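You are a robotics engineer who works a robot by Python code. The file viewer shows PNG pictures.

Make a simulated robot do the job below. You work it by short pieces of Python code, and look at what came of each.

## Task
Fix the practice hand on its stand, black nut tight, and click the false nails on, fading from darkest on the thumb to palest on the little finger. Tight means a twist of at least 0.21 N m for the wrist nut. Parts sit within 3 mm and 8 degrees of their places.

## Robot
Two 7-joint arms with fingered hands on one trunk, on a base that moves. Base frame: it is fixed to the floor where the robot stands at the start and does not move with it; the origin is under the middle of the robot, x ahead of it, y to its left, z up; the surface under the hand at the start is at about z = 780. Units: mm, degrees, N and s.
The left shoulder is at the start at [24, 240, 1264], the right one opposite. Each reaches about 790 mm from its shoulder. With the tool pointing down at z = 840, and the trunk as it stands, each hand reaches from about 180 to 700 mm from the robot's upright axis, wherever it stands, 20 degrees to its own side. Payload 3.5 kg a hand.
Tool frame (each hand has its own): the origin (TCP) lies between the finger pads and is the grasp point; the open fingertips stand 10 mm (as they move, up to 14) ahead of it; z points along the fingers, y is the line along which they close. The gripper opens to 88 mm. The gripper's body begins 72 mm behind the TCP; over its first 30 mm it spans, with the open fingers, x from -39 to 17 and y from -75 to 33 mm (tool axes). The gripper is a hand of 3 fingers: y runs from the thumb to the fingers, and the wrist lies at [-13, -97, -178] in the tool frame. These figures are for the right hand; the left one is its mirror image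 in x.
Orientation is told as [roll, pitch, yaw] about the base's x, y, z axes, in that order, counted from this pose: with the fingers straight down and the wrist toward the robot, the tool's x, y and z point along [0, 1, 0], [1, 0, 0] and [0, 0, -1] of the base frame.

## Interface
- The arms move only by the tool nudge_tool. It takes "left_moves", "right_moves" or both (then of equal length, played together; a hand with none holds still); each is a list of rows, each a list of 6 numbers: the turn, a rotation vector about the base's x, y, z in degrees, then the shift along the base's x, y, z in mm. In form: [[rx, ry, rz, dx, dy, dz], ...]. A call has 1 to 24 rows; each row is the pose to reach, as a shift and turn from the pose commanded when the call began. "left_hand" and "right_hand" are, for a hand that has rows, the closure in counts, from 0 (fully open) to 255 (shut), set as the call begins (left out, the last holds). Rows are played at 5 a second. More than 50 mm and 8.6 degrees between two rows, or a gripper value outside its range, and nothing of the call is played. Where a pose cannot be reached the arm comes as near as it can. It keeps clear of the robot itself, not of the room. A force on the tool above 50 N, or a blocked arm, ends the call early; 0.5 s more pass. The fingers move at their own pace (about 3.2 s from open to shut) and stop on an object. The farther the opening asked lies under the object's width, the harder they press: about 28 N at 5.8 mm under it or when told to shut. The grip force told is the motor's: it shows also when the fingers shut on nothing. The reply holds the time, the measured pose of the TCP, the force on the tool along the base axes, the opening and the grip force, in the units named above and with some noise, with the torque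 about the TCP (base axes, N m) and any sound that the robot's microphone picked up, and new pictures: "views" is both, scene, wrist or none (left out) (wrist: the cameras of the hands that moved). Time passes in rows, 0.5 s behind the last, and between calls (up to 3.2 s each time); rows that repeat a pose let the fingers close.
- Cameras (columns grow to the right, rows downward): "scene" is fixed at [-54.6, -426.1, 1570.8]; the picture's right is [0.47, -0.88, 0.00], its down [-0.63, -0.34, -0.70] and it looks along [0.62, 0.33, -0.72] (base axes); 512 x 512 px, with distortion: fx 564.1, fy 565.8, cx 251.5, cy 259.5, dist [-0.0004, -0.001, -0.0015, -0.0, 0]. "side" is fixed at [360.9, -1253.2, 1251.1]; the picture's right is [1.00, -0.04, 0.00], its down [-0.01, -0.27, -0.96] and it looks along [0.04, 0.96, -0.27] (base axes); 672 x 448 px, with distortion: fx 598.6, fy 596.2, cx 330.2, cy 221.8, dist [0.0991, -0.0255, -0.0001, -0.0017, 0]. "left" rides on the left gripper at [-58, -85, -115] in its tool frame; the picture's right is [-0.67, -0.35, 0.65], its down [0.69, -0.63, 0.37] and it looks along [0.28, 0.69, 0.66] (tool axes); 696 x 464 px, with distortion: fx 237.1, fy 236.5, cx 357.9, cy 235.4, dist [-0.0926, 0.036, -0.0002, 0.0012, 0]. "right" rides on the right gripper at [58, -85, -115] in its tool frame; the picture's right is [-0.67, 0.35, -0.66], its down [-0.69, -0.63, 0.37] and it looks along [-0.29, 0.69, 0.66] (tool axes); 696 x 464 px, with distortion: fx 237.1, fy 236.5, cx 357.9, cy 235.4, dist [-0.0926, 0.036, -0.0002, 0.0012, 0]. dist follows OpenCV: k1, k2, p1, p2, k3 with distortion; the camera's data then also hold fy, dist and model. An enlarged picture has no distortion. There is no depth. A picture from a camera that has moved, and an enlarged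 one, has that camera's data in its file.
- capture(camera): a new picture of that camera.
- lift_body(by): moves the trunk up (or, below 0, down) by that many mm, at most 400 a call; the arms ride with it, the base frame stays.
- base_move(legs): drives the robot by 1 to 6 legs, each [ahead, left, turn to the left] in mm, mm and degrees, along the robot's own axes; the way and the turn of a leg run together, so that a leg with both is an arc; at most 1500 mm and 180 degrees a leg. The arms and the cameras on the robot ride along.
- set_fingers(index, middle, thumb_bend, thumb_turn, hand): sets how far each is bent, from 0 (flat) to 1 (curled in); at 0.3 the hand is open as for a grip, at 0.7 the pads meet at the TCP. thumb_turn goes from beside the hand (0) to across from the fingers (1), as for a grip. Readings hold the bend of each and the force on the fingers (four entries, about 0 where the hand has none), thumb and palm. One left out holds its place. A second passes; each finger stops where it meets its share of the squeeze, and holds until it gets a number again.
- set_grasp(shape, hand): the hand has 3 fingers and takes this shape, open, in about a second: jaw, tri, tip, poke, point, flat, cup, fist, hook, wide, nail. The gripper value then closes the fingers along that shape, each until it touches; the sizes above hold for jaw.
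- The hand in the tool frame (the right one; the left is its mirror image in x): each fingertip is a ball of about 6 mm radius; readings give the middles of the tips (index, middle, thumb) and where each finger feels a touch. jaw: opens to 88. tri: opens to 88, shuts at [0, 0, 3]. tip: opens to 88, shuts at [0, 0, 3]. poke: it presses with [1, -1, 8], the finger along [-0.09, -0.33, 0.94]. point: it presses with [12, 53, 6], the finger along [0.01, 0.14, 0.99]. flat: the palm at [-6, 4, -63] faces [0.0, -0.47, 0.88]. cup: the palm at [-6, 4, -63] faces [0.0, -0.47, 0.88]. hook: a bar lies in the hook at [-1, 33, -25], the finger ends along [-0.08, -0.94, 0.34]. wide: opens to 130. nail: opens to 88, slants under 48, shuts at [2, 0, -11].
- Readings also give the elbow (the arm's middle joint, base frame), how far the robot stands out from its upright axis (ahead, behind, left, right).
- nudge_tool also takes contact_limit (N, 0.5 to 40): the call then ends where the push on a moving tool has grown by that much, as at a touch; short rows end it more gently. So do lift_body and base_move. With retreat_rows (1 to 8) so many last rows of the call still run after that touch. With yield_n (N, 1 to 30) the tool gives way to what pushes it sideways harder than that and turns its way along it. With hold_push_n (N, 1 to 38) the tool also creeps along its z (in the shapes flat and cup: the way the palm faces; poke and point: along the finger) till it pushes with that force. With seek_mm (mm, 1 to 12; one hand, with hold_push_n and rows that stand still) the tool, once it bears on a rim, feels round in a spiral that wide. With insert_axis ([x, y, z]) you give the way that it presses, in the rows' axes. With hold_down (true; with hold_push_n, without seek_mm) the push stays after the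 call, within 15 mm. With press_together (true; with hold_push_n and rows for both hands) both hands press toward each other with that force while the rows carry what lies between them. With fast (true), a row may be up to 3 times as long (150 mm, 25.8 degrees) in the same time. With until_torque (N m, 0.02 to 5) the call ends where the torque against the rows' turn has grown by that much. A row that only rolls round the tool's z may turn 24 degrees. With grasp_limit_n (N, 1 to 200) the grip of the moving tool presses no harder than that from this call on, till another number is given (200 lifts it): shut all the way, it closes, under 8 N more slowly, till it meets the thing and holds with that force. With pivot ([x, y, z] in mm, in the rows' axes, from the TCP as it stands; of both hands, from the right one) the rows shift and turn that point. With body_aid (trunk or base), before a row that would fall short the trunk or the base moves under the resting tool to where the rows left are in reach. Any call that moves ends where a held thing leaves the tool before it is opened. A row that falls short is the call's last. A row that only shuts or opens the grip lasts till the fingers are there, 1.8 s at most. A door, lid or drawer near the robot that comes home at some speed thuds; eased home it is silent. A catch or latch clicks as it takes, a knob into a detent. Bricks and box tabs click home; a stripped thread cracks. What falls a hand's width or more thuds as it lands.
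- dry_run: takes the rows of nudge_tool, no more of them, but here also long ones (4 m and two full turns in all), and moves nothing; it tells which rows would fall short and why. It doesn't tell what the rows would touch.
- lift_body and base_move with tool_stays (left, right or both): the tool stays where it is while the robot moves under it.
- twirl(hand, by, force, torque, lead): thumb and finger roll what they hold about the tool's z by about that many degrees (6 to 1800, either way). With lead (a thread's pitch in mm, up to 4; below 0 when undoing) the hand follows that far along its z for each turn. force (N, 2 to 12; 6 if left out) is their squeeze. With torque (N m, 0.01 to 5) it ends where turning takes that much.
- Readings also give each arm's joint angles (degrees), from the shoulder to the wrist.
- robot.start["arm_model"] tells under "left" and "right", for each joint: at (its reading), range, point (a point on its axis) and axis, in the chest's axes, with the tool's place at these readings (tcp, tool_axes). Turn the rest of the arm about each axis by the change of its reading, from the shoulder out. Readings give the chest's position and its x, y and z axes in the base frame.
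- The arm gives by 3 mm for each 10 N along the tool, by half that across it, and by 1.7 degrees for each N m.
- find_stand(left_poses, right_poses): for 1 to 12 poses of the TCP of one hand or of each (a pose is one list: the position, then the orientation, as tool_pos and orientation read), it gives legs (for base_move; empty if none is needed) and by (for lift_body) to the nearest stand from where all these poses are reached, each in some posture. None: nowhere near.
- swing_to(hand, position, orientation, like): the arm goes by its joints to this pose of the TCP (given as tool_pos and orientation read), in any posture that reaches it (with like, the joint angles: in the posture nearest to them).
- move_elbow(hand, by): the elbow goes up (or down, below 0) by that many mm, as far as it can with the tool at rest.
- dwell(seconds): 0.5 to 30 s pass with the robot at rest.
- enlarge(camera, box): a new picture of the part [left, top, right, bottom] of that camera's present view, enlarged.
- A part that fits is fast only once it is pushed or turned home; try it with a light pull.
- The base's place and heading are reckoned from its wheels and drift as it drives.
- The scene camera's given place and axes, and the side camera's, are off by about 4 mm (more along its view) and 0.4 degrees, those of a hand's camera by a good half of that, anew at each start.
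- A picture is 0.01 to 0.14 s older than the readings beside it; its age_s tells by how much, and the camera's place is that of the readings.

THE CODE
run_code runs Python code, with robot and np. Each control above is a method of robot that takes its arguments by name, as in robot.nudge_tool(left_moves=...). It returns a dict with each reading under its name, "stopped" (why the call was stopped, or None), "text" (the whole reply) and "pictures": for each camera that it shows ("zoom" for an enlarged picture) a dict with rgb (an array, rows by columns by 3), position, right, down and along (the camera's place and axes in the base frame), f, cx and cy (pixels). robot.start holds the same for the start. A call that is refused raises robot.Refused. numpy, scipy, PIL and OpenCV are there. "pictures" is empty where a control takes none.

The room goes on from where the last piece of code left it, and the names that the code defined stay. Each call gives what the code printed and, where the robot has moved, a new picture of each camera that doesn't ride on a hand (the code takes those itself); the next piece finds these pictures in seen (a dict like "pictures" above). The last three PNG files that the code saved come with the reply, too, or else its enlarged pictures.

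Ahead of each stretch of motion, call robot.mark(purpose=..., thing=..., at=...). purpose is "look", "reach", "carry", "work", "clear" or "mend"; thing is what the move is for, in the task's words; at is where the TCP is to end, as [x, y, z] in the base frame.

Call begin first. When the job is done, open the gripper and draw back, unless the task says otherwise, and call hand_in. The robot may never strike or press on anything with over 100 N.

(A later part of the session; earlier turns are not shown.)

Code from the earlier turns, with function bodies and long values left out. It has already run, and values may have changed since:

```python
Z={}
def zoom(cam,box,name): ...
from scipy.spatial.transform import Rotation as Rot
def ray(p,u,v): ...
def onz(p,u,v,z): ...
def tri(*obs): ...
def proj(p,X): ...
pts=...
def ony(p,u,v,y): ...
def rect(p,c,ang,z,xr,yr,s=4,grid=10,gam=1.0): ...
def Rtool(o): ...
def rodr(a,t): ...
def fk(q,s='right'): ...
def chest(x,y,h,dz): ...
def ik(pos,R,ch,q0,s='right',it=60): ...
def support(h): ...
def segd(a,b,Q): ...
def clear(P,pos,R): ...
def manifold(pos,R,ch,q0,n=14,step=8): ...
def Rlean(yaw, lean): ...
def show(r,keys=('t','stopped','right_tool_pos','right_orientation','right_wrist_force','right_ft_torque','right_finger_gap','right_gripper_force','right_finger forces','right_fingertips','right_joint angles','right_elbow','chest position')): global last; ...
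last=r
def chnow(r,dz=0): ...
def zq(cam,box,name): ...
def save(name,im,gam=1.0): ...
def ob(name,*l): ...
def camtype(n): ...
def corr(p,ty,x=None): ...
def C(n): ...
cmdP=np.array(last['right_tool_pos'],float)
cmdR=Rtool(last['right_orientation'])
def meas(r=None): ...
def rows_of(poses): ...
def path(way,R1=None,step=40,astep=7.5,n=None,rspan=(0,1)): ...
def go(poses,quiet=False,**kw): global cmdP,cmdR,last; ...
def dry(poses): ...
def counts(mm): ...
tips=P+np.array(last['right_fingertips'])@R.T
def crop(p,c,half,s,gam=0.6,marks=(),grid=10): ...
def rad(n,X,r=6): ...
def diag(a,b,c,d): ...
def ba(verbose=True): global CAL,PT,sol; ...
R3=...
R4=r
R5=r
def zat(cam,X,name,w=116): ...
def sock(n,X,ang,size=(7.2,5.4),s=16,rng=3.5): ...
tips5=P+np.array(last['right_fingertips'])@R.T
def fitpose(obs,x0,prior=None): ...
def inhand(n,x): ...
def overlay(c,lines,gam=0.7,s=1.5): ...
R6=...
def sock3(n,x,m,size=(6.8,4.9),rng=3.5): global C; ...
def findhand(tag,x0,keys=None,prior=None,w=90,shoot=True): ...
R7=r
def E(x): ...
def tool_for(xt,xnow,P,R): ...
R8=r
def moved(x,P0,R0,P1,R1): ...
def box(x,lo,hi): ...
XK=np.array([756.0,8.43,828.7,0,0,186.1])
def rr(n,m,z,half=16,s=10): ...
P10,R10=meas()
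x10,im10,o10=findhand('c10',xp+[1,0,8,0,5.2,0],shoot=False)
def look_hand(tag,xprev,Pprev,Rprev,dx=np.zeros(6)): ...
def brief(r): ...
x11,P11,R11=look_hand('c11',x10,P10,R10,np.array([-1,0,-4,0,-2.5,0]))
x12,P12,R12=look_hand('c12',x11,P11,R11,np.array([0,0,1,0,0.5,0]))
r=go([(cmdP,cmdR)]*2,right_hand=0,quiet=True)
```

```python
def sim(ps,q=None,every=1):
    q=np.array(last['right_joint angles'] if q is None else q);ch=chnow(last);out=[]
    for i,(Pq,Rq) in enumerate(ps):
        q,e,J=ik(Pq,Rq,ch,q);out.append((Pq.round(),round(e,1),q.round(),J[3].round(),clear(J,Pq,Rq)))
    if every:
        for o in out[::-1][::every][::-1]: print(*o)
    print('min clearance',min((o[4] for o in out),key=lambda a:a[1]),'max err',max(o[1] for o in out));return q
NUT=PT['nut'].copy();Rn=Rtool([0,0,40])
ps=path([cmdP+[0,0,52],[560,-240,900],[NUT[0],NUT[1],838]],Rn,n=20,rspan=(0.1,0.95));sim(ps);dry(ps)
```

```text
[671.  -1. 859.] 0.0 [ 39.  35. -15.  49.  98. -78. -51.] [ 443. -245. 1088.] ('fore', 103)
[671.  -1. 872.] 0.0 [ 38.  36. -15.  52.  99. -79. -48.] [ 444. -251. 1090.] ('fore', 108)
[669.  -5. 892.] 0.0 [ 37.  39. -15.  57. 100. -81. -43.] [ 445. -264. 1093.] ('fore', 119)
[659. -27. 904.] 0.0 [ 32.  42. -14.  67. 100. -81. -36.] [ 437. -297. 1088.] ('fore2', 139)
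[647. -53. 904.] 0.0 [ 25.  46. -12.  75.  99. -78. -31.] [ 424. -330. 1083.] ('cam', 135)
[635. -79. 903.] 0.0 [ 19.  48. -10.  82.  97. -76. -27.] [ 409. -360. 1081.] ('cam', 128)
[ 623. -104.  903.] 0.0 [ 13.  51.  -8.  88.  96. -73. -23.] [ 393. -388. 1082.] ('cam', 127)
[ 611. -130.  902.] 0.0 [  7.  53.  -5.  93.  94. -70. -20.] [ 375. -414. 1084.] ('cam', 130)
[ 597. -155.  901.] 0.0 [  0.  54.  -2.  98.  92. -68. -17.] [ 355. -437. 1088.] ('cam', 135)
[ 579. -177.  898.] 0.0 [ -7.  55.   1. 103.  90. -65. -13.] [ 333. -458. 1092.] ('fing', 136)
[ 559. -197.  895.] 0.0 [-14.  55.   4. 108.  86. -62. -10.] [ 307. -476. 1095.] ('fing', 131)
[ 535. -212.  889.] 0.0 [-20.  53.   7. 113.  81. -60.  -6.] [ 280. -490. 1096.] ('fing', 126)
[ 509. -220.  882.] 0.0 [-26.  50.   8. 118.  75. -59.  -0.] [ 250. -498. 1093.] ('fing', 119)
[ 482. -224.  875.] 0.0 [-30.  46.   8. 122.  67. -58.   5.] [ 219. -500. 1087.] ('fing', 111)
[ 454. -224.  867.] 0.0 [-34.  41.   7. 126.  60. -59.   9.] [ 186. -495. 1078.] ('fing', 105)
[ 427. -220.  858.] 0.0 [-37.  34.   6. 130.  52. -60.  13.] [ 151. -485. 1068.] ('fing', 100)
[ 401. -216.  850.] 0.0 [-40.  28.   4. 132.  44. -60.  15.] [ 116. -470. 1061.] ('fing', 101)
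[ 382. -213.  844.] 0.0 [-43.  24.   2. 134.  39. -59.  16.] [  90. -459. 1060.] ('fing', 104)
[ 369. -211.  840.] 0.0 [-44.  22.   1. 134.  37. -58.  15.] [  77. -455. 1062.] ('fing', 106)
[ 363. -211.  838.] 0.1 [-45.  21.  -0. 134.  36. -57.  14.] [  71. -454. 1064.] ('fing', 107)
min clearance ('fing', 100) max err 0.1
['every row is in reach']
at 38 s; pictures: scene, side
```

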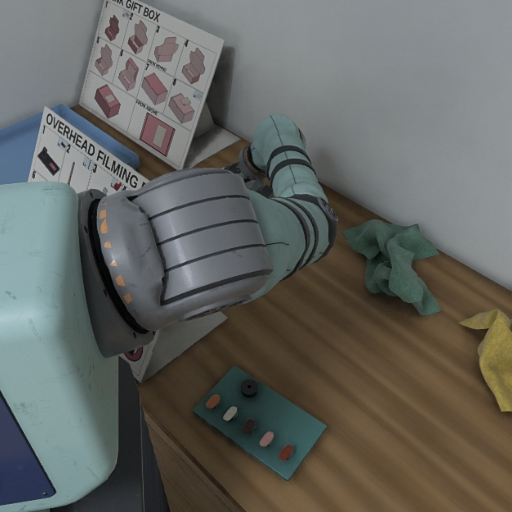

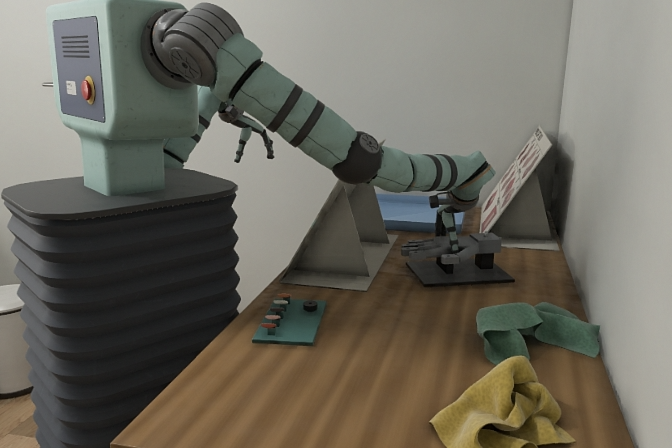

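```python
robot.mark(purpose='reach',thing='black nut',at=[363,-210.5,799])
r=go(ps,quiet=True);brief(r)
r=robot.set_grasp(shape='tip',hand='right');show(r)
Z['c14']=robot.capture(camera='right')['pictures']['right'];save('a',Z['c14'],0.7)
save('b',zat('right',NUT,'c14_nut',110),0.5)
save('c',zat('side',[340,-220,812],'d14',112),0.7)
```

```text
t: 42.8
right_tool_pos: [360.1, -210.8, 836.6]
right_orientation: [-0.5, -0.1, 40.0]
right_wrist_force: [0.3, -0.2, 0.7]
right_ft_torque: [-0.02, 0.0, 0.02]
right_finger_gap: 80.4
right_bend: [0.3, 0.3, 0.36, 0.97]
right_finger forces: [0.0, 0.0, 0.0, 0.0, 0.0, 0.0]
right_fingertips: [[5.0, 50.5, 2.0], [-9.1, 49.9, 3.0], [0.8, -50.1, 0.4]]
cmd [ 362.78 -210.53  838.  ]
t: 43.7
right_tool_pos: [360.2, -210.8, 836.7]
right_orientation: [-0.5, -0.1, 40.0]
right_wrist_force: [-0.3, 0.6, -0.2]
right_ft_torque: [0.04, 0.0, 0.01]
right_finger_gap: 81.9
right_gripper_force: 0.1
right_bend: [0.3, 0.92, 0.36, 0.97]
right_finger forces: [0.0, 0.0, 0.0, 0.0, 0.0, 0.0]
right_fingertips: [[0.6, 49.2, 2.2], [-7.2, -2.9, -37.2], [0.8, -50.1, 0.4]]
right_joint angles: [-45.5, 19.5, 0.2, 134.5, 35.7, -57.7, 12.4]
right_elbow: [62.5, -448.7, 1059.5]
robot x, y, heading: [27.3, -75.2, 36.7]
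chest position: [15.1, -88.2, 1264.4]
stops so far: 1
at 44 s; pictures: scene, side, a.png, b.png, c.png
```

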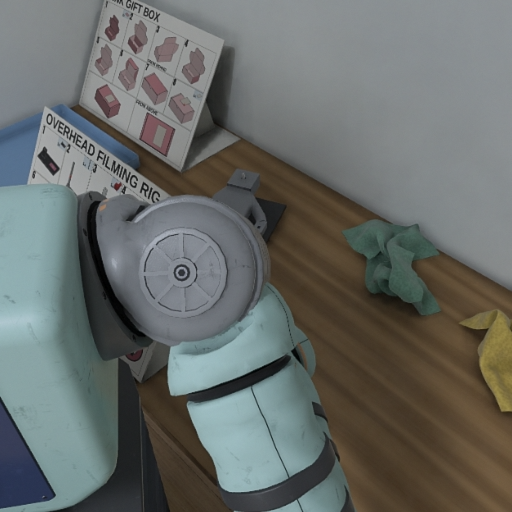

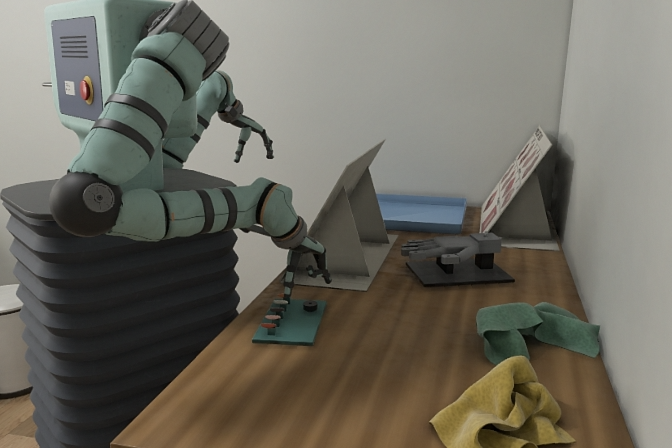

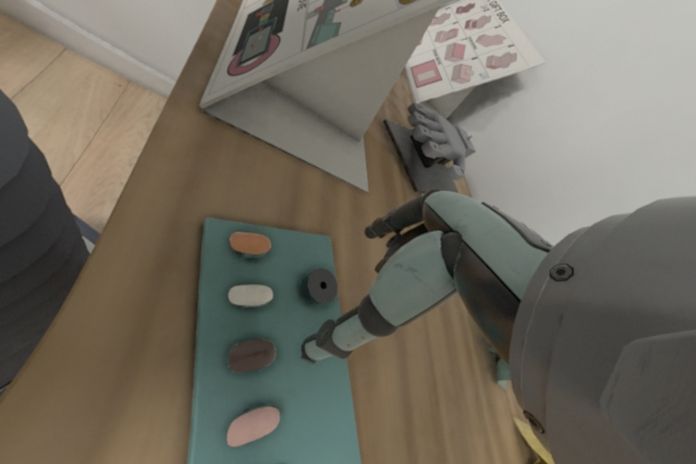

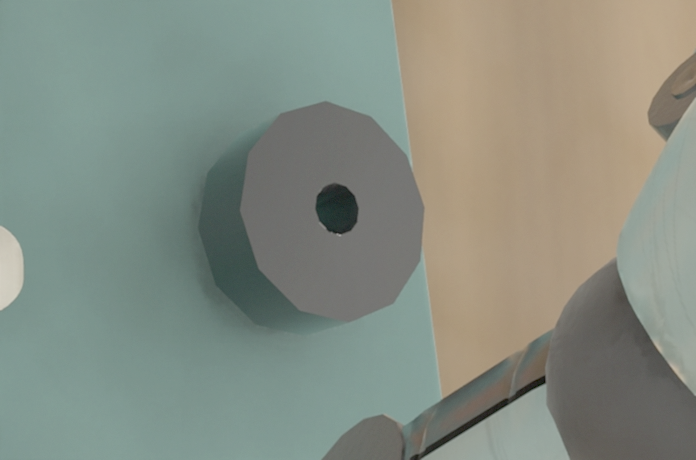

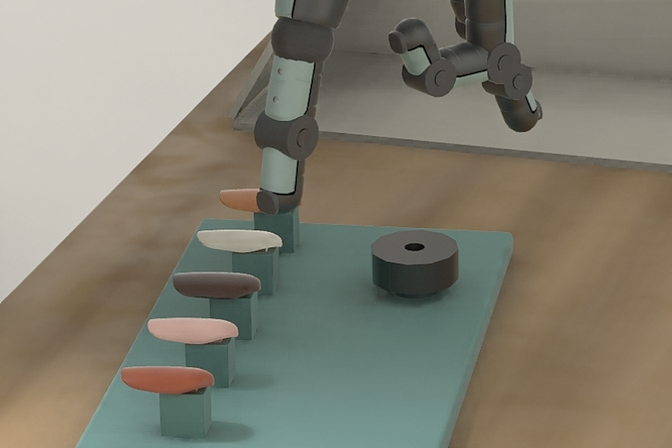

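```python
V12=[(325,101),(370,116),(407,154),(424,208),(419,262),(394,303),(348,322),(298,309),(258,267),(240,208),(248,153),(280,114)]
Q=np.array([onz(C('c14_nut'),*v,801) for v in V12]);c=Q.mean(0);print(c,np.linalg.norm(Q-c,axis=1),np.degrees(np.arctan2(*(Q-c)[:,1::-1].T))%30)
print(onz(C('c14_nut'),337,208.5,801),tri((C('c14_nut'),337,208.5),(C('d14'),415,247)))
print('bottom corner',tri((C('c14_nut'),199,229),(dict(position=Q[9]+[0,0,10],along=[0,0,-1],right=[1,0,0],down=[0,-1,0],f=1,cx=0,cy=0),0,0)))
NC={k:tri(*[(C(n),u,v) for n,u,v in pts[k]])[0] for k in ('dark','red','orange','pink','white')};print(NC)
ims=[zat('right',NC[k],'c14_'+k,90)['rgb'] for k in ('orange','white','dark','pink')]
save('a',np.vstack([np.hstack(ims[:2]),np.hstack(ims[2:])]),0.6)
ims=[zat('side',NC[k]+[0,0,-4],'d14_'+k,40)['rgb'] for k in ('red','white','dark','pink')]
save('b',np.vstack([np.hstack(ims[:2]),np.hstack(ims[2:])]),0.6)
save('c',zat('side',NUT+[0,0,-7],'d14_nut',40),0.45)
zat('side',[610,0,845],'d14_fing',112);zat('side',[735,8,855],'d14_w',112)
```

```text
[ 360.58 -207.57  801.  ] [13.98 14.01 14.22 14.03 14.05 14.17 14.04 14.   13.95 13.94 14.04 13.95] [20.35 20.68 20.31 19.59 19.42 21.08 19.94 19.7  19.68 19.34 20.55 20.7 ]
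[ 360.65 -207.62  801.  ] (array([ 362.64, -207.3 ,  799.17]), [0.54, 0.54])
bottom corner (array([ 346.91, -205.2 ,  790.92]), [0.21, 0.21])
{'dark': array([ 301.89, -240.68,  803.66]), 'red': array([ 290.59, -307.34,  803.67]), 'orange': array([ 313.32, -173.55,  803.41]), 'pink': array([ 296.18, -273.66,  803.52]), 'white': array([ 307.73, -207.07,  803.44])}
at 49 s; pictures: a.png, b.png, c.png
```

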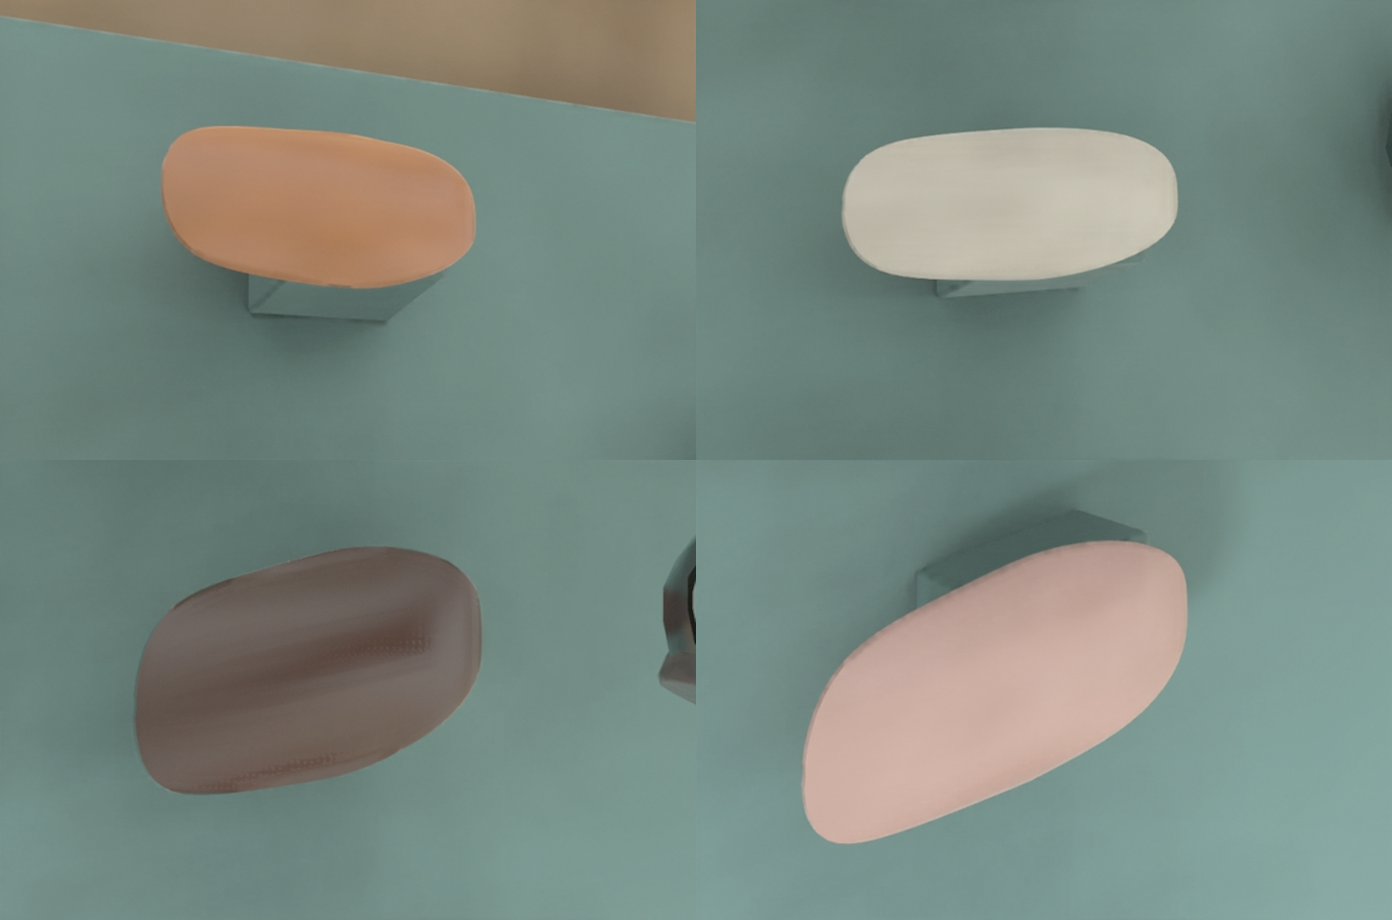

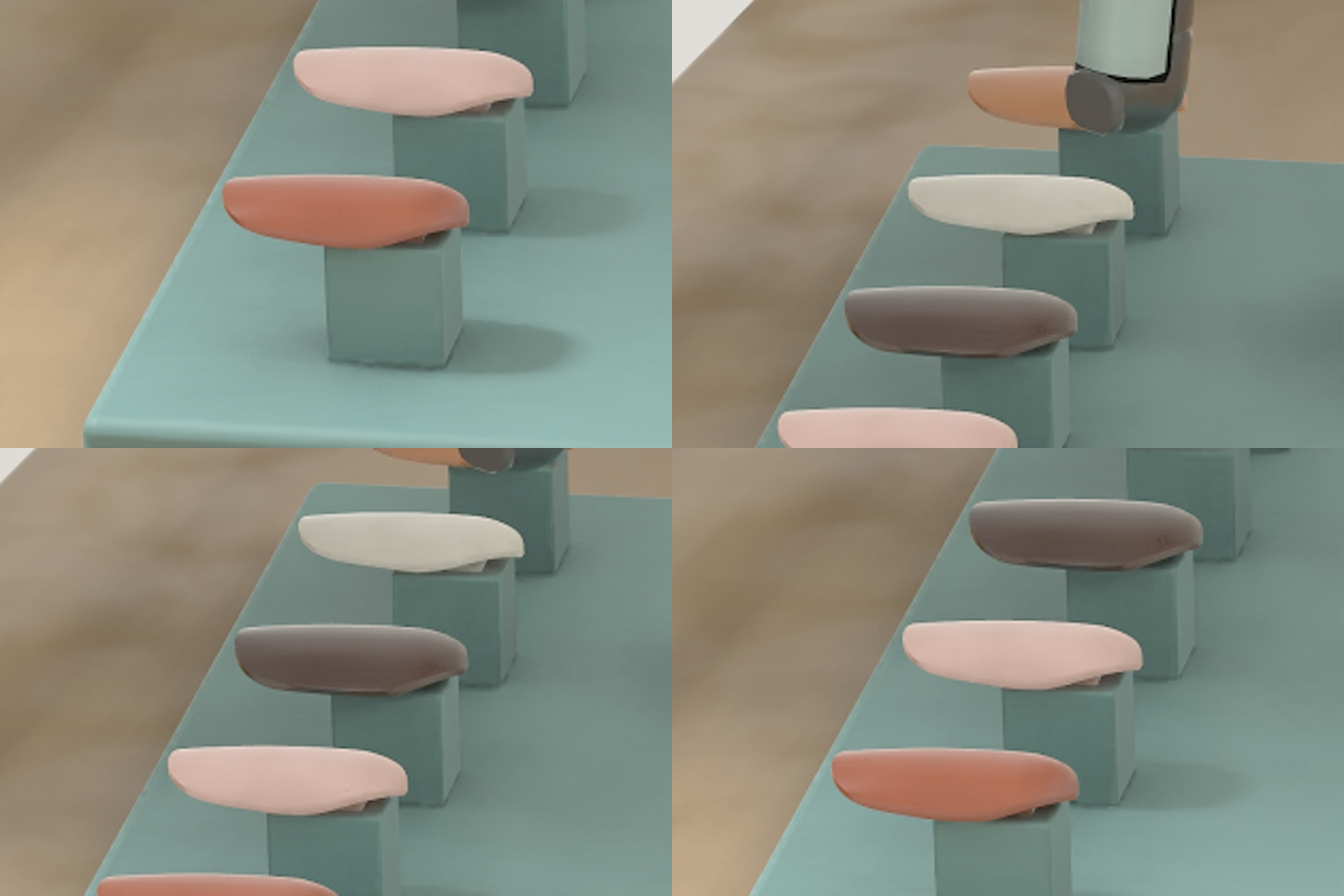

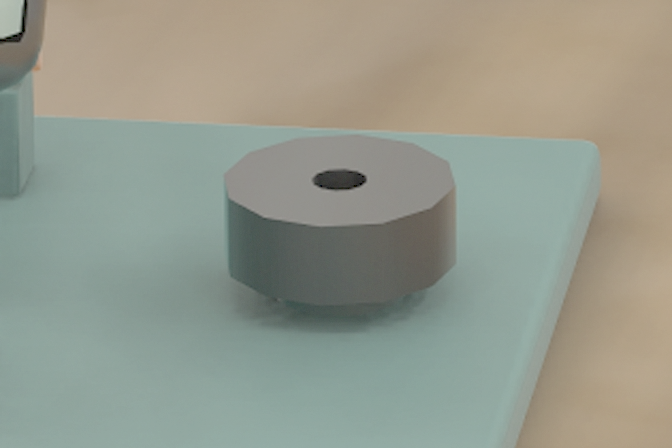

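```python
Rn=Rtool([0,0,35])
r=go(path([[361.8,-207.6,818],[361.8,-207.6,801]],Rn,n=8,rspan=(0,.6)),right_hand=counts(40),quiet=True);brief(r)
P,R=meas();tp=P+np.array(r['right_fingertips'])@R.T
zat('right',P,'c15_nut',116);zat('side',P,'d15',60)
def circ(c,rad,n=25): a=np.linspace(0,2*np.pi,n);return np.array(c)+rad*np.c_[np.cos(a),np.sin(a),0*a]
def ball(cam,c,rad=5.5):
    d=c-cam['position'];d/=np.linalg.norm(d);u=np.cross(d,[0,0,1]);u/=np.linalg.norm(u);v=np.cross(d,u);a=np.linspace(0,2*np.pi,30);return c+rad*(np.cos(a)[:,None]*u+np.sin(a)[:,None]*v)
for f,n in (('a','c15_nut'),('b','d15')): save(f,overlay(C(n),[circ([P[0],P[1],801],14),ball(C(n),tp[0]),ball(C(n),tp[2])],0.6))
```

```text
t: 52.5
right_tool_pos: [360.9, -206.7, 798.2]
right_orientation: [-0.1, -0.2, 35.1]
right_wrist_force: [0.2, 0.7, 0.4]
right_ft_torque: [0.01, -0.02, 0.0]
right_finger_gap: 38.2
right_bend: [0.51, 0.93, 0.52, 1.0]
right_finger forces: [0.0, 0.1, 0.1, 0.1, 0.0, 0.0]
right_fingertips: [[-0.1, 25.8, 2.6], [-7.0, -2.9, -39.6], [0.6, -27.0, 3.3]]
cmd [ 361.8 -207.6  801. ]
at 53 s; pictures: scene, side, a.png, b.png
```

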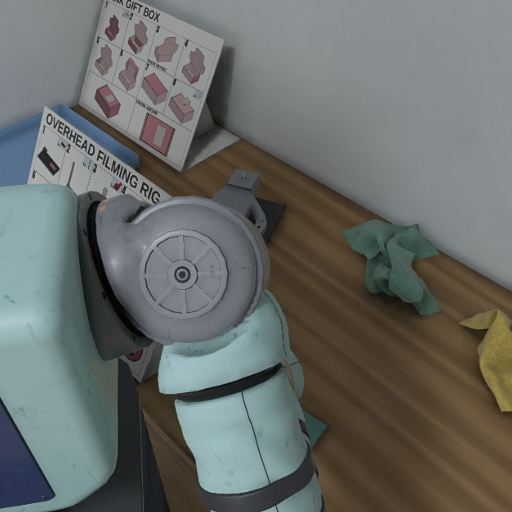

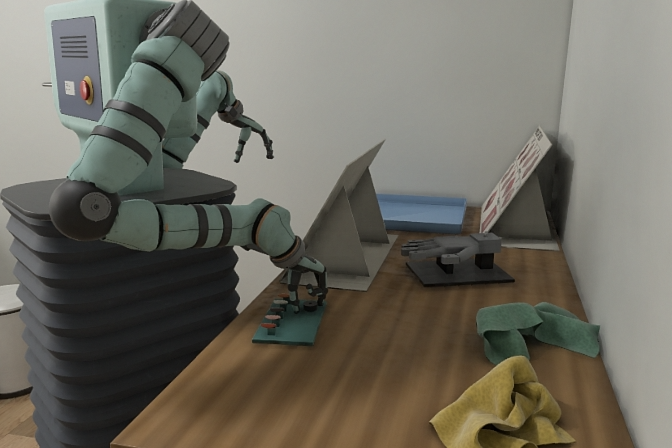

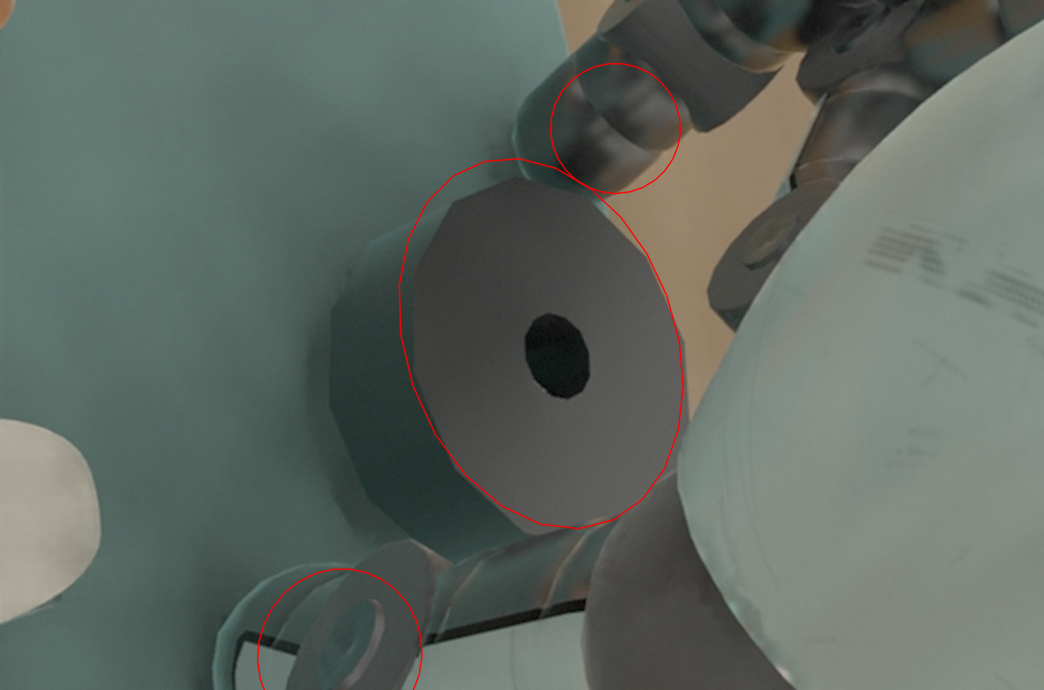

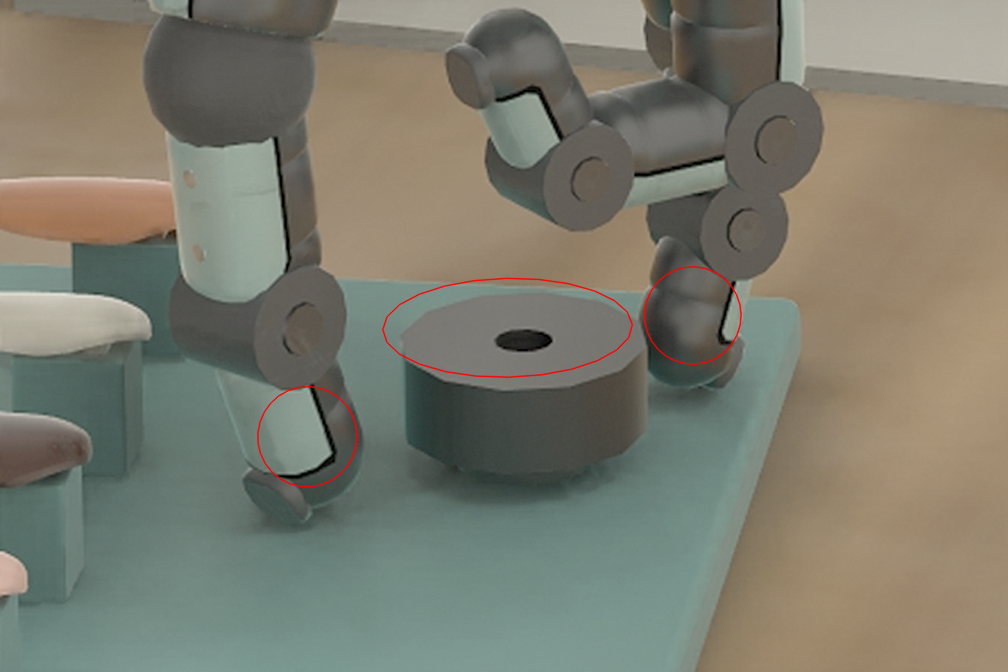

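```python
zat('right',P,'c15_b',150);zat('side',P,'d15b',60)
print(Z['c15_b']['position'],Z['c15_nut']['position'])
for f,n in (('a','c15_b'),('b','d15b')): save(f,overlay(C(n),[circ([P[0],P[1],801],14),ball(C(n),tp[0]),ball(C(n),tp[2])],0.6))
N15=onz(C('c15_nut'),557/1.5,356/1.5,801.2);print('nut',N15,R.T@(N15-P))
def shifted(c,d): q=dict(c);q['position']=c['position']+d;return q
sd_=shifted(C('d15'),N15-onz(C('d15'),524/1.5,340/1.5,801.06))
for nm,a,b in (('index',(578,133),(694,338)),('thumb',(297,660),(313,455))):
    X,e=tri((C('c15_nut'),a[0]/1.5,a[1]/1.5),(sd_,b[0]/1.5,b[1]/1.5));print(nm,X,e,R.T@(X-P))
```

```text
[ 256.5 -208.   913.7] [ 256.5 -208.   913.7]
nut [ 360.94 -208.23  801.2 ] [-1.28 -0.84 -3.  ]
index [ 380.23 -191.2   793.51] [0.26, 0.26] [ 1.57 24.71  4.77]
thumb [ 336.9  -221.04  793.1 ] [0.55, 0.55] [  2.07 -27.9    5.  ]
at 53 s; pictures: a.png, b.png
```

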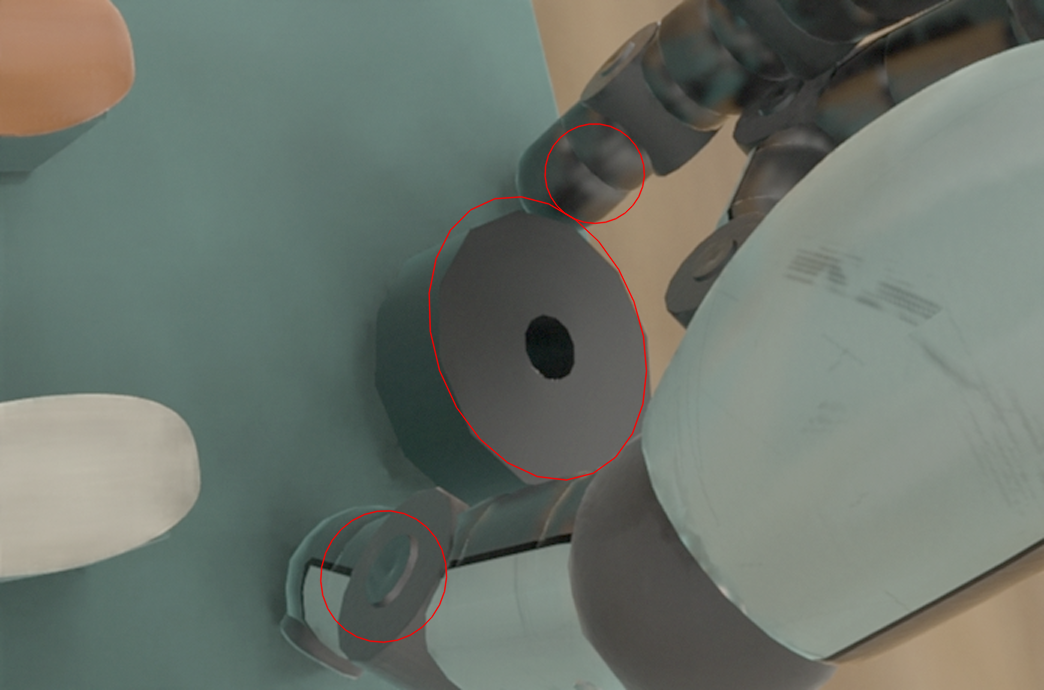

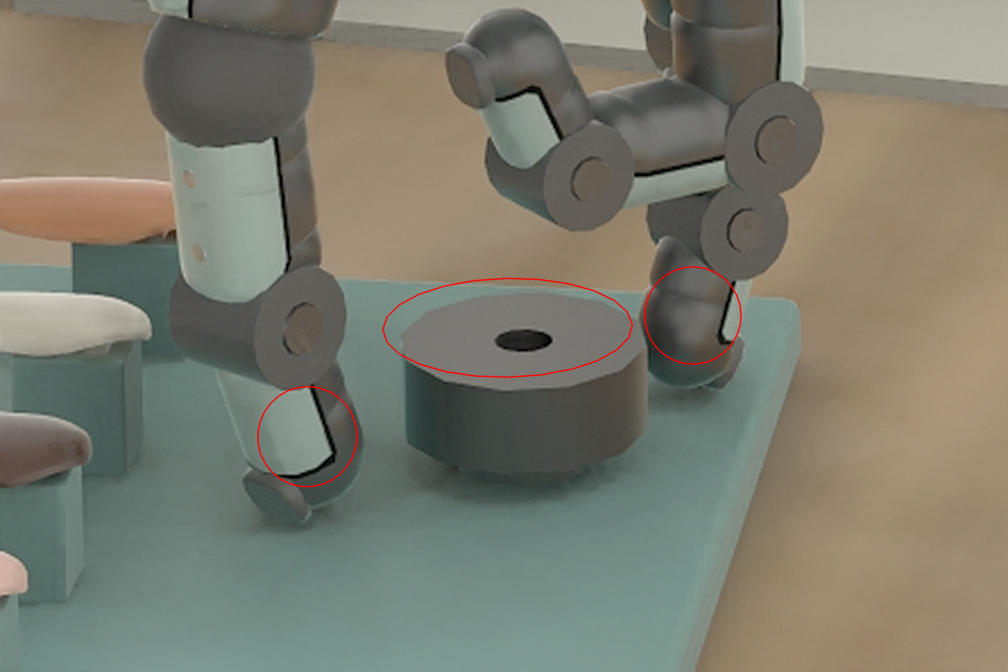

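```python
for n,pp,oo in [('r_hand',[283.9,-478.9,1016.4],[0.1,0,0.1]),('c1',[543.7,-289.8,1016.8],[0.1,0,36.8]),('c2',[564.3,-317.9,846.9],[-21.9,0.3,-18]),('c3',R3['right_tool_pos'],R3['right_orientation']),('c4',R4['right_tool_pos'],R4['right_orientation']),('c5',R5['right_tool_pos'],R5['right_orientation']),('c6',R6['right_tool_pos'],R6['right_orientation']),('c7',R7['right_tool_pos'],R7['right_orientation']),('c8',R8['right_tool_pos'],R8['right_orientation']),('c9',[668.5,-0.9,904.8],[-2.7,-1.5,96.2]),('c10',[671.2,0.5,866.4],[-2.7,-1.6,96.1]),('c11_p1',[669.4,-1.6,870.4],[-2.7,-1.4,96]),('c12_p1',[669.5,-1.9,859.4],[-2.6,-1.5,96.1]),('c13_p1',[671.1,-1.4,852.1],[-2.7,-1.5,96]),('c14',[360.2,-210.8,836.7],[-0.5,-0.1,40]),('c15_nut',last['right_tool_pos'],last['right_orientation'])]:
    Rr=Rtool(oo);print(n,Rr.T@(Z[n]['position']-pp),(Rr.T@Z[n]['along']*1000).round(),(Rr.T@Z[n]['right']*1000).round())
```

```text
r_hand [  58.25  -85.1  -116.6 ] [-286.  694.  661.] [-670.  348. -655.]
c1 [  59.    -84.27 -116.  ] [-285.  694.  661.] [-671.  348. -655.]
c2 [  56.35  -83.69 -118.  ] [-287.  694.  661.] [-669.  348. -656.]
c3 [  57.2   -84.91 -115.66] [-284.  695.  661.] [-671.  348. -654.]
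c4 [  57.86  -85.89 -117.27] [-286.  694.  660.] [-669.  349. -656.]
c5 [  58.35  -84.87 -116.93] [-286.  694.  661.] [-670.  348. -656.]
c6 [  56.78  -84.91 -115.72] [-287.  694.  660.] [-668.  349. -657.]
c7 [  58.27  -85.75 -118.01] [-286.  695.  660.] [-669.  349. -657.]
c8 [  57.84  -84.26 -115.92] [-284.  694.  662.] [-672.  349. -653.]
c9 [  58.24  -86.34 -115.37] [-284.  695.  660.] [-671.  347. -655.]
c10 [  58.19  -84.15 -114.76] [-285.  694.  661.] [-670.  349. -655.]
c11_p1 [  58.3   -85.26 -116.99] [-282.  696.  660.] [-669.  350. -655.]
c12_p1 [  57.74  -84.94 -117.2 ] [-285.  695.  661.] [-669.  349. -656.]
c13_p1 [  59.3   -84.3  -115.37] [-285.  695.  661.] [-668.  350. -657.]
c14 [  59.11  -84.98 -115.77] [-282.  695.  661.] [-671.  350. -654.]
c15_nut [  58.76  -85.76 -115.9 ] [-286.  693.  661.] [-671.  348. -655.]
at 53 s; pictures: none, as the robot has not moved
```

```python
TP={'r':([283.9,-478.9,1016.4],[0.1,0,0.1]),'c1':([543.7,-289.8,1016.8],[0.1,0,36.8]),'c2':([564.3,-317.9,846.9],[-21.9,0.3,-18]),'c9':([668.5,-0.9,904.8],[-2.7,-1.5,96.2]),'c10':([671.2,0.5,866.4],[-2.7,-1.6,96.1]),'c11':([669.4,-1.6,870.4],[-2.7,-1.4,96]),'c12':([669.5,-1.9,859.4],[-2.6,-1.5,96.1]),'c13':([671.1,-1.4,852.1],[-2.7,-1.5,96]),'c14':([360.2,-210.8,836.7],[-0.5,-0.1,40]),'c15':(last['right_tool_pos'],last['right_orientation'])}
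for g,r_ in (('c3',R3),('c4',R4),('c5',R5),('c6',R6),('c7',R7),('c8',R8)): TP[g]=(r_['right_tool_pos'],r_['right_orientation'])
ms=[];mr=[];RAW={}
for g,(pp,oo) in TP.items():
    n=[k for k in Z if k.split('_')[0]==g][0];Rr=Rtool(oo);p=Z[n];RAW[g]=Rr.T@(p['position']-pp)
    ms.append(RAW[g]);mr.append(Rr.T@np.array([p['right'],p['down'],p['along']]).T)
MP=np.mean(ms,0);MR=Rot.from_matrix(mr).mean().as_matrix();print(MP,MR.T)
def rigid(p,pp,oo):
    Rr=Rtool(oo);M=Rr@MR;p.update(position=np.array(pp)+Rr@MP,right=M[:,0],down=M[:,1],along=M[:,2]);return p
for n in Z:
    g=n.split('_')[0]
    if g in TP: Z[n]=rigid(dict(Z[n]),*TP[g])
def zq(cam,box,name):
    p=dict(robot.enlarge(camera=cam,box=[int(b) for b in box])['pictures']['zoom'])
    if cam=='right': TP[name.split('_')[0]]=(last['right_tool_pos'],last['right_orientation']);rigid(p,last['right_tool_pos'],last['right_orientation'])
    Z[name]=p;return p
ob('nut',('c14_nut',337,208.5),('c15_nut',557/1.5,356/1.5))
KN=[('c2_w',tips[0],(488.5,45.5),2.5),('c2_w',tips[1],(528,84),2.5),('c2_w',tips[2],(343,374),5),('d2',tips[2],(201,179),4),('d2',tips[1],(473,209),4),
('c5_tips',tips5[0],(365,68),2.5),('c5_tips',tips5[1],(391,102),2.5),('c5_tips',tips5[2],(225,385),5),('d5',tips5[2],(199,110),4),('d5',tips5[1],(505,152),4),
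('c15_nut',tp[0],(578/1.5,133/1.5),4),('c15_nut',tp[2],(297/1.5,660/1.5),8),('d15',tp[0],(694/1.5,338/1.5),7),('d15',tp[2],(313/1.5,455/1.5),7)]
ba()
```

```text
[  58.1   -84.96 -116.34] [[-0.67  0.35 -0.66]
 [-0.69 -0.63  0.37]
 [-0.28  0.69  0.66]]
rms 0.57
[[ 1.44  0.51 -2.01  0.09  0.55  0.55]
 [-5.96  6.09 -4.08  0.19  0.45  0.41]
 [-2.05  1.46 -3.01  0.13 -0.07 -0.11]] [ 3.04 -0.18 -0.51]
sd hand [0.4  0.4  0.56 0.1  0.1  0.09]
known res [-0.65  0.1  -1.42 -0.86  1.31 -2.24 -1.07  0.23 -0.98  0.67  0.31  0.77 -1.   -1.36  0.95 -2.2   0.68 -0.1   0.87  0.52  0.34  0.49 -0.25  0.78 -0.98 -0.89
 -1.31 -0.45]
['c1', 'c14', 'c15', 'c2', 'c3', 'c5', 'c8', 'r'] [[-0.04 -0.11  0.35 -0.01  0.03  0.03]
 [ 0.07  0.02  0.01 -0.    0.01 -0.  ]
 [-0.13  0.5  -0.08 -0.05 -0.01  0.  ]
 [ 0.7  -0.93 -0.05  0.1   0.05  0.02]
 [-0.25  0.5  -0.22 -0.02 -0.02 -0.02]
 [-0.22  0.48 -0.41 -0.03 -0.04 -0.04]
 [ 0.04 -0.01  0.14  0.   -0.   -0.  ]
 [ 0.09 -0.06 -0.06 -0.02  0.01  0.  ]]
bolt tip [758.29   8.29 874.68] [1.1  1.01 0.92]
wrist hole [ 560.37 -325.85  812.02] [0.43 0.43 0.5 ]
wrist c -x -y [ 528.32 -342.1   811.01] [0.6  0.66 0.76]
wrist c +x -y [ 576.74 -358.04  811.15] [0.57 0.61 0.65]
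wrist c +x +y [ 593.51 -307.35  811.12] [0.57 0.57 0.65]
wrist c -x +y [ 545.06 -290.87  810.97] [0.5  0.53 0.61]
thumb [ 522.76 -195.67  797.72] [0.44 0.45 0.5 ]
index [ 575.35 -149.98  797.64] [0.5  0.51 0.55]
middle [ 603.75 -148.61  797.41] [0.52 0.53 0.56]
ring [ 626.75 -164.73  797.37] [0.52 0.51 0.56]
little [ 645.48 -192.68  797.12] [0.52 0.49 0.55]
nut [ 363.79 -209.02  802.09] [0.53 0.42 0.6 ]
tray -x-y [ 263.79 -322.32  785.92] [0.73 0.84 0.99]
tray +x-y [ 366.37 -340.31  786.01] [0.72 0.83 0.89]
tray +x+y [ 396.48 -165.46  787.69] [0.74 0.96 0.99]
plate near-right corner(+x,-y) [799.74 -73.38 790.29] [1.19 0.96 1.04]
plate (-x,-y) [603.22 -93.59 790.48] [0.79 0.75 1.05]
key-- [752.06  -2.96 850.16] [1.04 0.96 0.92]
key+- [765.97  -1.58 850.51] [1.07 0.98 0.92]
key-+ [749.88  16.58 850.37] [1.09 1.04 0.95]
thumbB [ 524.28 -196.86  798.03] [0.42 0.51 0.51]
indexB [ 576.93 -151.5   797.98] [0.47 0.52 0.57]
middleB [ 605.03 -150.43  797.82] [0.5  0.53 0.57]
ringB [ 628.11 -166.46  797.73] [0.51 0.53 0.55]
littleB [ 646.57 -194.53  797.45] [0.5  0.54 0.54]
wrist holeB [ 560.85 -326.8   812.22] [0.42 0.65 0.49]
thumbC [ 523.33 -196.55  798.01] [0.45 0.64 0.54]
littleC [ 645.81 -194.    797.5 ] [0.54 0.7  0.52]
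keyb-- [752.29  -2.79 830.46] [1.05 0.98 0.96]
thumbD [ 550.72 -162.07  908.26] [0.48 0.43 0.59]
indexD [541.93 -92.64 906.18] [0.54 0.56 0.75]
wrist holeD [ 679.66 -203.16  923.11] [0.64 0.48 0.54]
at 53 s; pictures: none, as the robot has not moved
```

```python
KN=[k for i,k in enumerate(KN) if i not in (2,7)];ba(False)
def nutpose(n,V,x0,prior=None,s=1.0):
    """V: image points of top corners; matched to nearest model corner"""
    x=np.array(x0,float)
    M=[np.array([14*np.cos(np.radians(30*i)),14*np.sin(np.radians(30*i)),0]) for i in range(12)]
    Q=np.array([onz(C(n),v[0]/s,v[1]/s,x[2]) for v in V]);A=np.c_[2*Q[:,:2],np.ones(len(Q))];c=np.linalg.lstsq(A,(Q[:,:2]**2).sum(1),rcond=None)[0][:2]
    ang=np.degrees(np.arctan2(Q[:,1]-c[1],Q[:,0]-c[0]));a0=np.degrees(np.angle(np.exp(1j*np.radians(ang*12)).mean()))/12
    x[:2]=c;x[5]=a0
    o=[(n,M[int(round((a-a0)/30))%12],np.array(v)/s,1.) for a,v in zip(ang,V)]
    return fitpose(o,x,prior)
print(nutpose('c14_nut',V12,[0,0,801,0,0,0],np.array([99,99,99,.2,.2,99]))[::2])
V15=[(453,201),(519,176),(590,197),(648,257),(684,341),(527,531),(454,467),(413,371),(414,273)]
print(nutpose('c15_nut',V15,[0,0,801,0,0,0],np.array([99,99,99,.2,.2,99]),1.5)[::2])
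N15=onz(C('c15_nut'),557/1.5,356/1.5,802);print('nut',N15,R.T@(N15-P))
sd_=shifted(C('d15'),N15-onz(C('d15'),524/1.5,340/1.5,802))
for nm,a,b in (('index',(578,133),(694,338)),('thumb',(297,660),(313,455))):
    X,e=tri((C('c15_nut'),a[0]/1.5,a[1]/1.5),(sd_,b[0]/1.5,b[1]/1.5));print(nm,X,e,R.T@(X-P))
```

```text
rms 0.53
[[ 1.65  0.86 -2.59  0.1   0.53  0.54]
 [-6.12  6.2  -4.34  0.2   0.43  0.38]
 [-2.26  1.68 -3.48  0.15 -0.05 -0.12]] [ 2.99 -0.56 -0.49]
sd hand [0.42 0.4  0.57 0.1  0.1  0.09]
known res [-0.43 -0.12 -1.24 -1.11 -0.81  0.28 -0.74  0.74  0.46  0.61 -0.88 -1.53  0.94 -0.04  1.12  0.6   0.63  0.13  0.01  0.39 -0.67 -0.88 -1.   -0.48]
['c1', 'c14', 'c15', 'c2', 'c3', 'c5', 'c8', 'r'] [[-0.05 -0.15  0.37  0.    0.02  0.03]
 [ 0.05 -0.01  0.01  0.    0.01 -0.  ]
 [-0.14  0.47 -0.07 -0.05 -0.02  0.  ]
 [ 0.88 -0.86  0.06  0.09  0.06  0.03]
 [-0.24  0.44 -0.18 -0.02 -0.02 -0.02]
 [-0.18  0.47 -0.33 -0.04 -0.03 -0.04]
 [ 0.05 -0.08  0.14  0.02 -0.01 -0.01]
 [ 0.08 -0.05 -0.05 -0.02  0.01 -0.  ]]
(array([ 362.74, -209.15,  802.84,   -0.1 ,   -0.02,  -10.33]), array([0.33, 0.05, 0.45, 0.18, 0.18, 0.17]))
(array([ 364.07, -208.6 ,  802.22,    0.05,   -0.07,  -10.06]), array([0.39, 0.04, 0.41, 0.18, 0.18, 0.18]))
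nut [ 364.13 -208.62  802.  ] [-3.43  1.55 -3.79]
index [ 383.51 -191.5   794.32] [0.25, 0.25] [-0.55 27.22  3.97]
thumb [ 339.96 -221.43  793.86] [0.58, 0.58] [ -0.   -25.62   4.25]
at 53 s; pictures: none, as the robot has not moved
```

```python
T=cmdP+[2.4,-2.1,4.6]
r=go([(T,cmdR)]*3,right_hand=255,grasp_limit_n=10,quiet=True);brief(r)
def snap(tag,w=116,sw=60,dz=0,extra=()):
    P,R=meas();tp=P+np.array(last['right_fingertips'])@R.T
    zat('right',P+[0,0,dz],'c%s_t'%tag,w);zat('side',P+[0,0,dz],'d%s'%tag,sw)
    save('a',Z['c%s_t'%tag],0.55);save('b',Z['d%s'%tag],0.6);return P,R,tp
P,R,tp=snap(16)
```

```text
t: 53.6
right_tool_pos: [362.8, -208.2, 804.0]
right_orientation: [-0.1, -0.2, 35.1]
right_wrist_force: [0.3, -0.4, 0.2]
right_mean force: [0.02, -0.1, 0.25]
right_ft_torque: [0.02, -0.01, 0.01]
right_finger_gap: 21.1
right_bend: [0.59, 0.94, 0.6, 1.0]
right_finger forces: [5.1, 0.0, 0.0, 0.0, 5.2, 0.1]
right_fingertips: [[-0.5, 17.4, 4.2], [-6.6, -2.9, -41.2], [-0.2, -18.6, 3.1]]
right_touch: [[0.2, 13.4, 2.6], -, [0.3, -13.8, 2.6]]
cmd [ 364.2 -209.7  805.6]
at 54 s; pictures: scene, side, a.png, b.png
```

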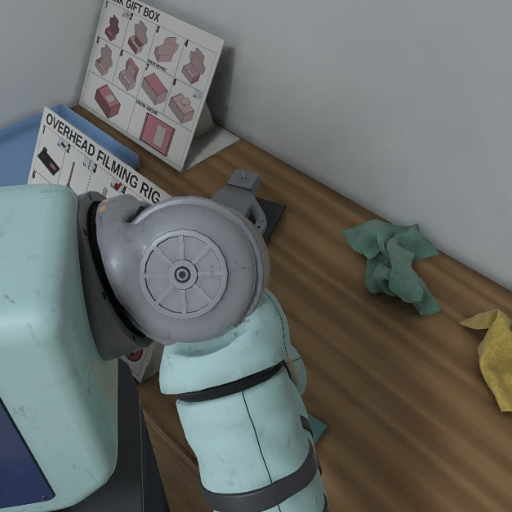

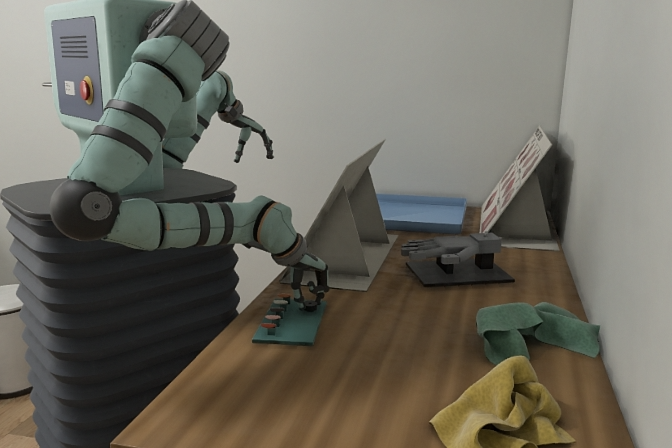

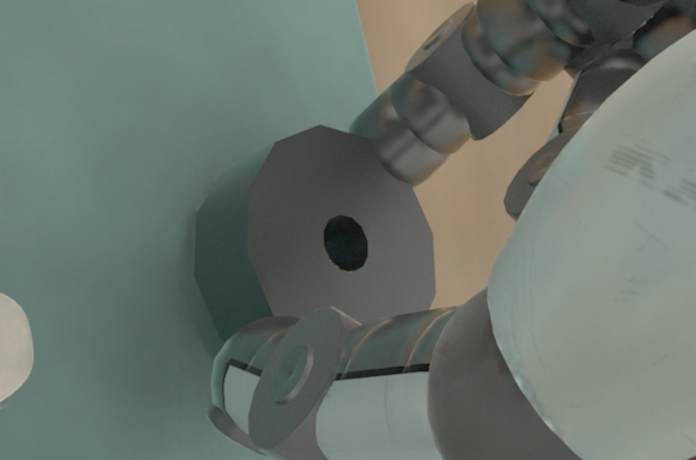

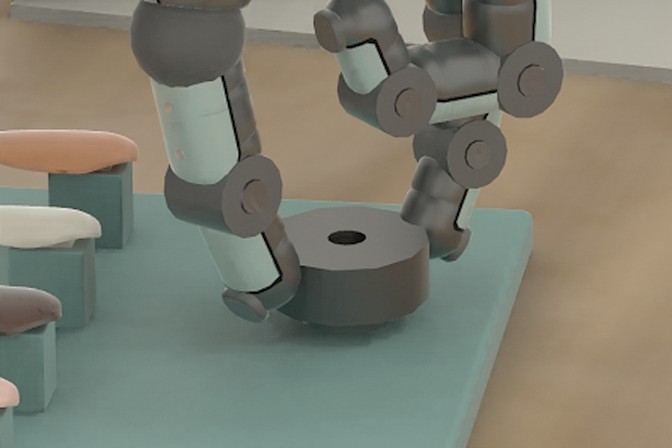

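```python
robot.mark(purpose='carry',thing='black nut',at=[758,8,885])
r=go(path([cmdP+[0,0,24]],n=4),quiet=True);brief(r)
P,R,tp=snap(17)
```

```text
t: 54.7
right_tool_pos: [364.0, -209.1, 827.7]
right_orientation: [-0.2, 0.0, 35.0]
right_wrist_force: [1.1, 0.2, 0.6]
right_ft_torque: [-0.01, 0.03, 0.02]
right_finger_gap: 19.9
right_bend: [0.59, 1.0, 0.6, 1.0]
right_finger forces: [9.9, 0.0, 0.0, 0.1, 9.7, 0.0]
right_fingertips: [[-0.5, 17.4, 4.2], [-6.8, -2.7, -48.2], [-0.2, -18.6, 3.1]]
right_touch: [[-0.6, 13.3, 2.3], -, [0.4, -13.9, 2.9]]
cmd [ 364.2 -209.7  829.6]
at 55 s; pictures: scene, side, a.png, b.png
```

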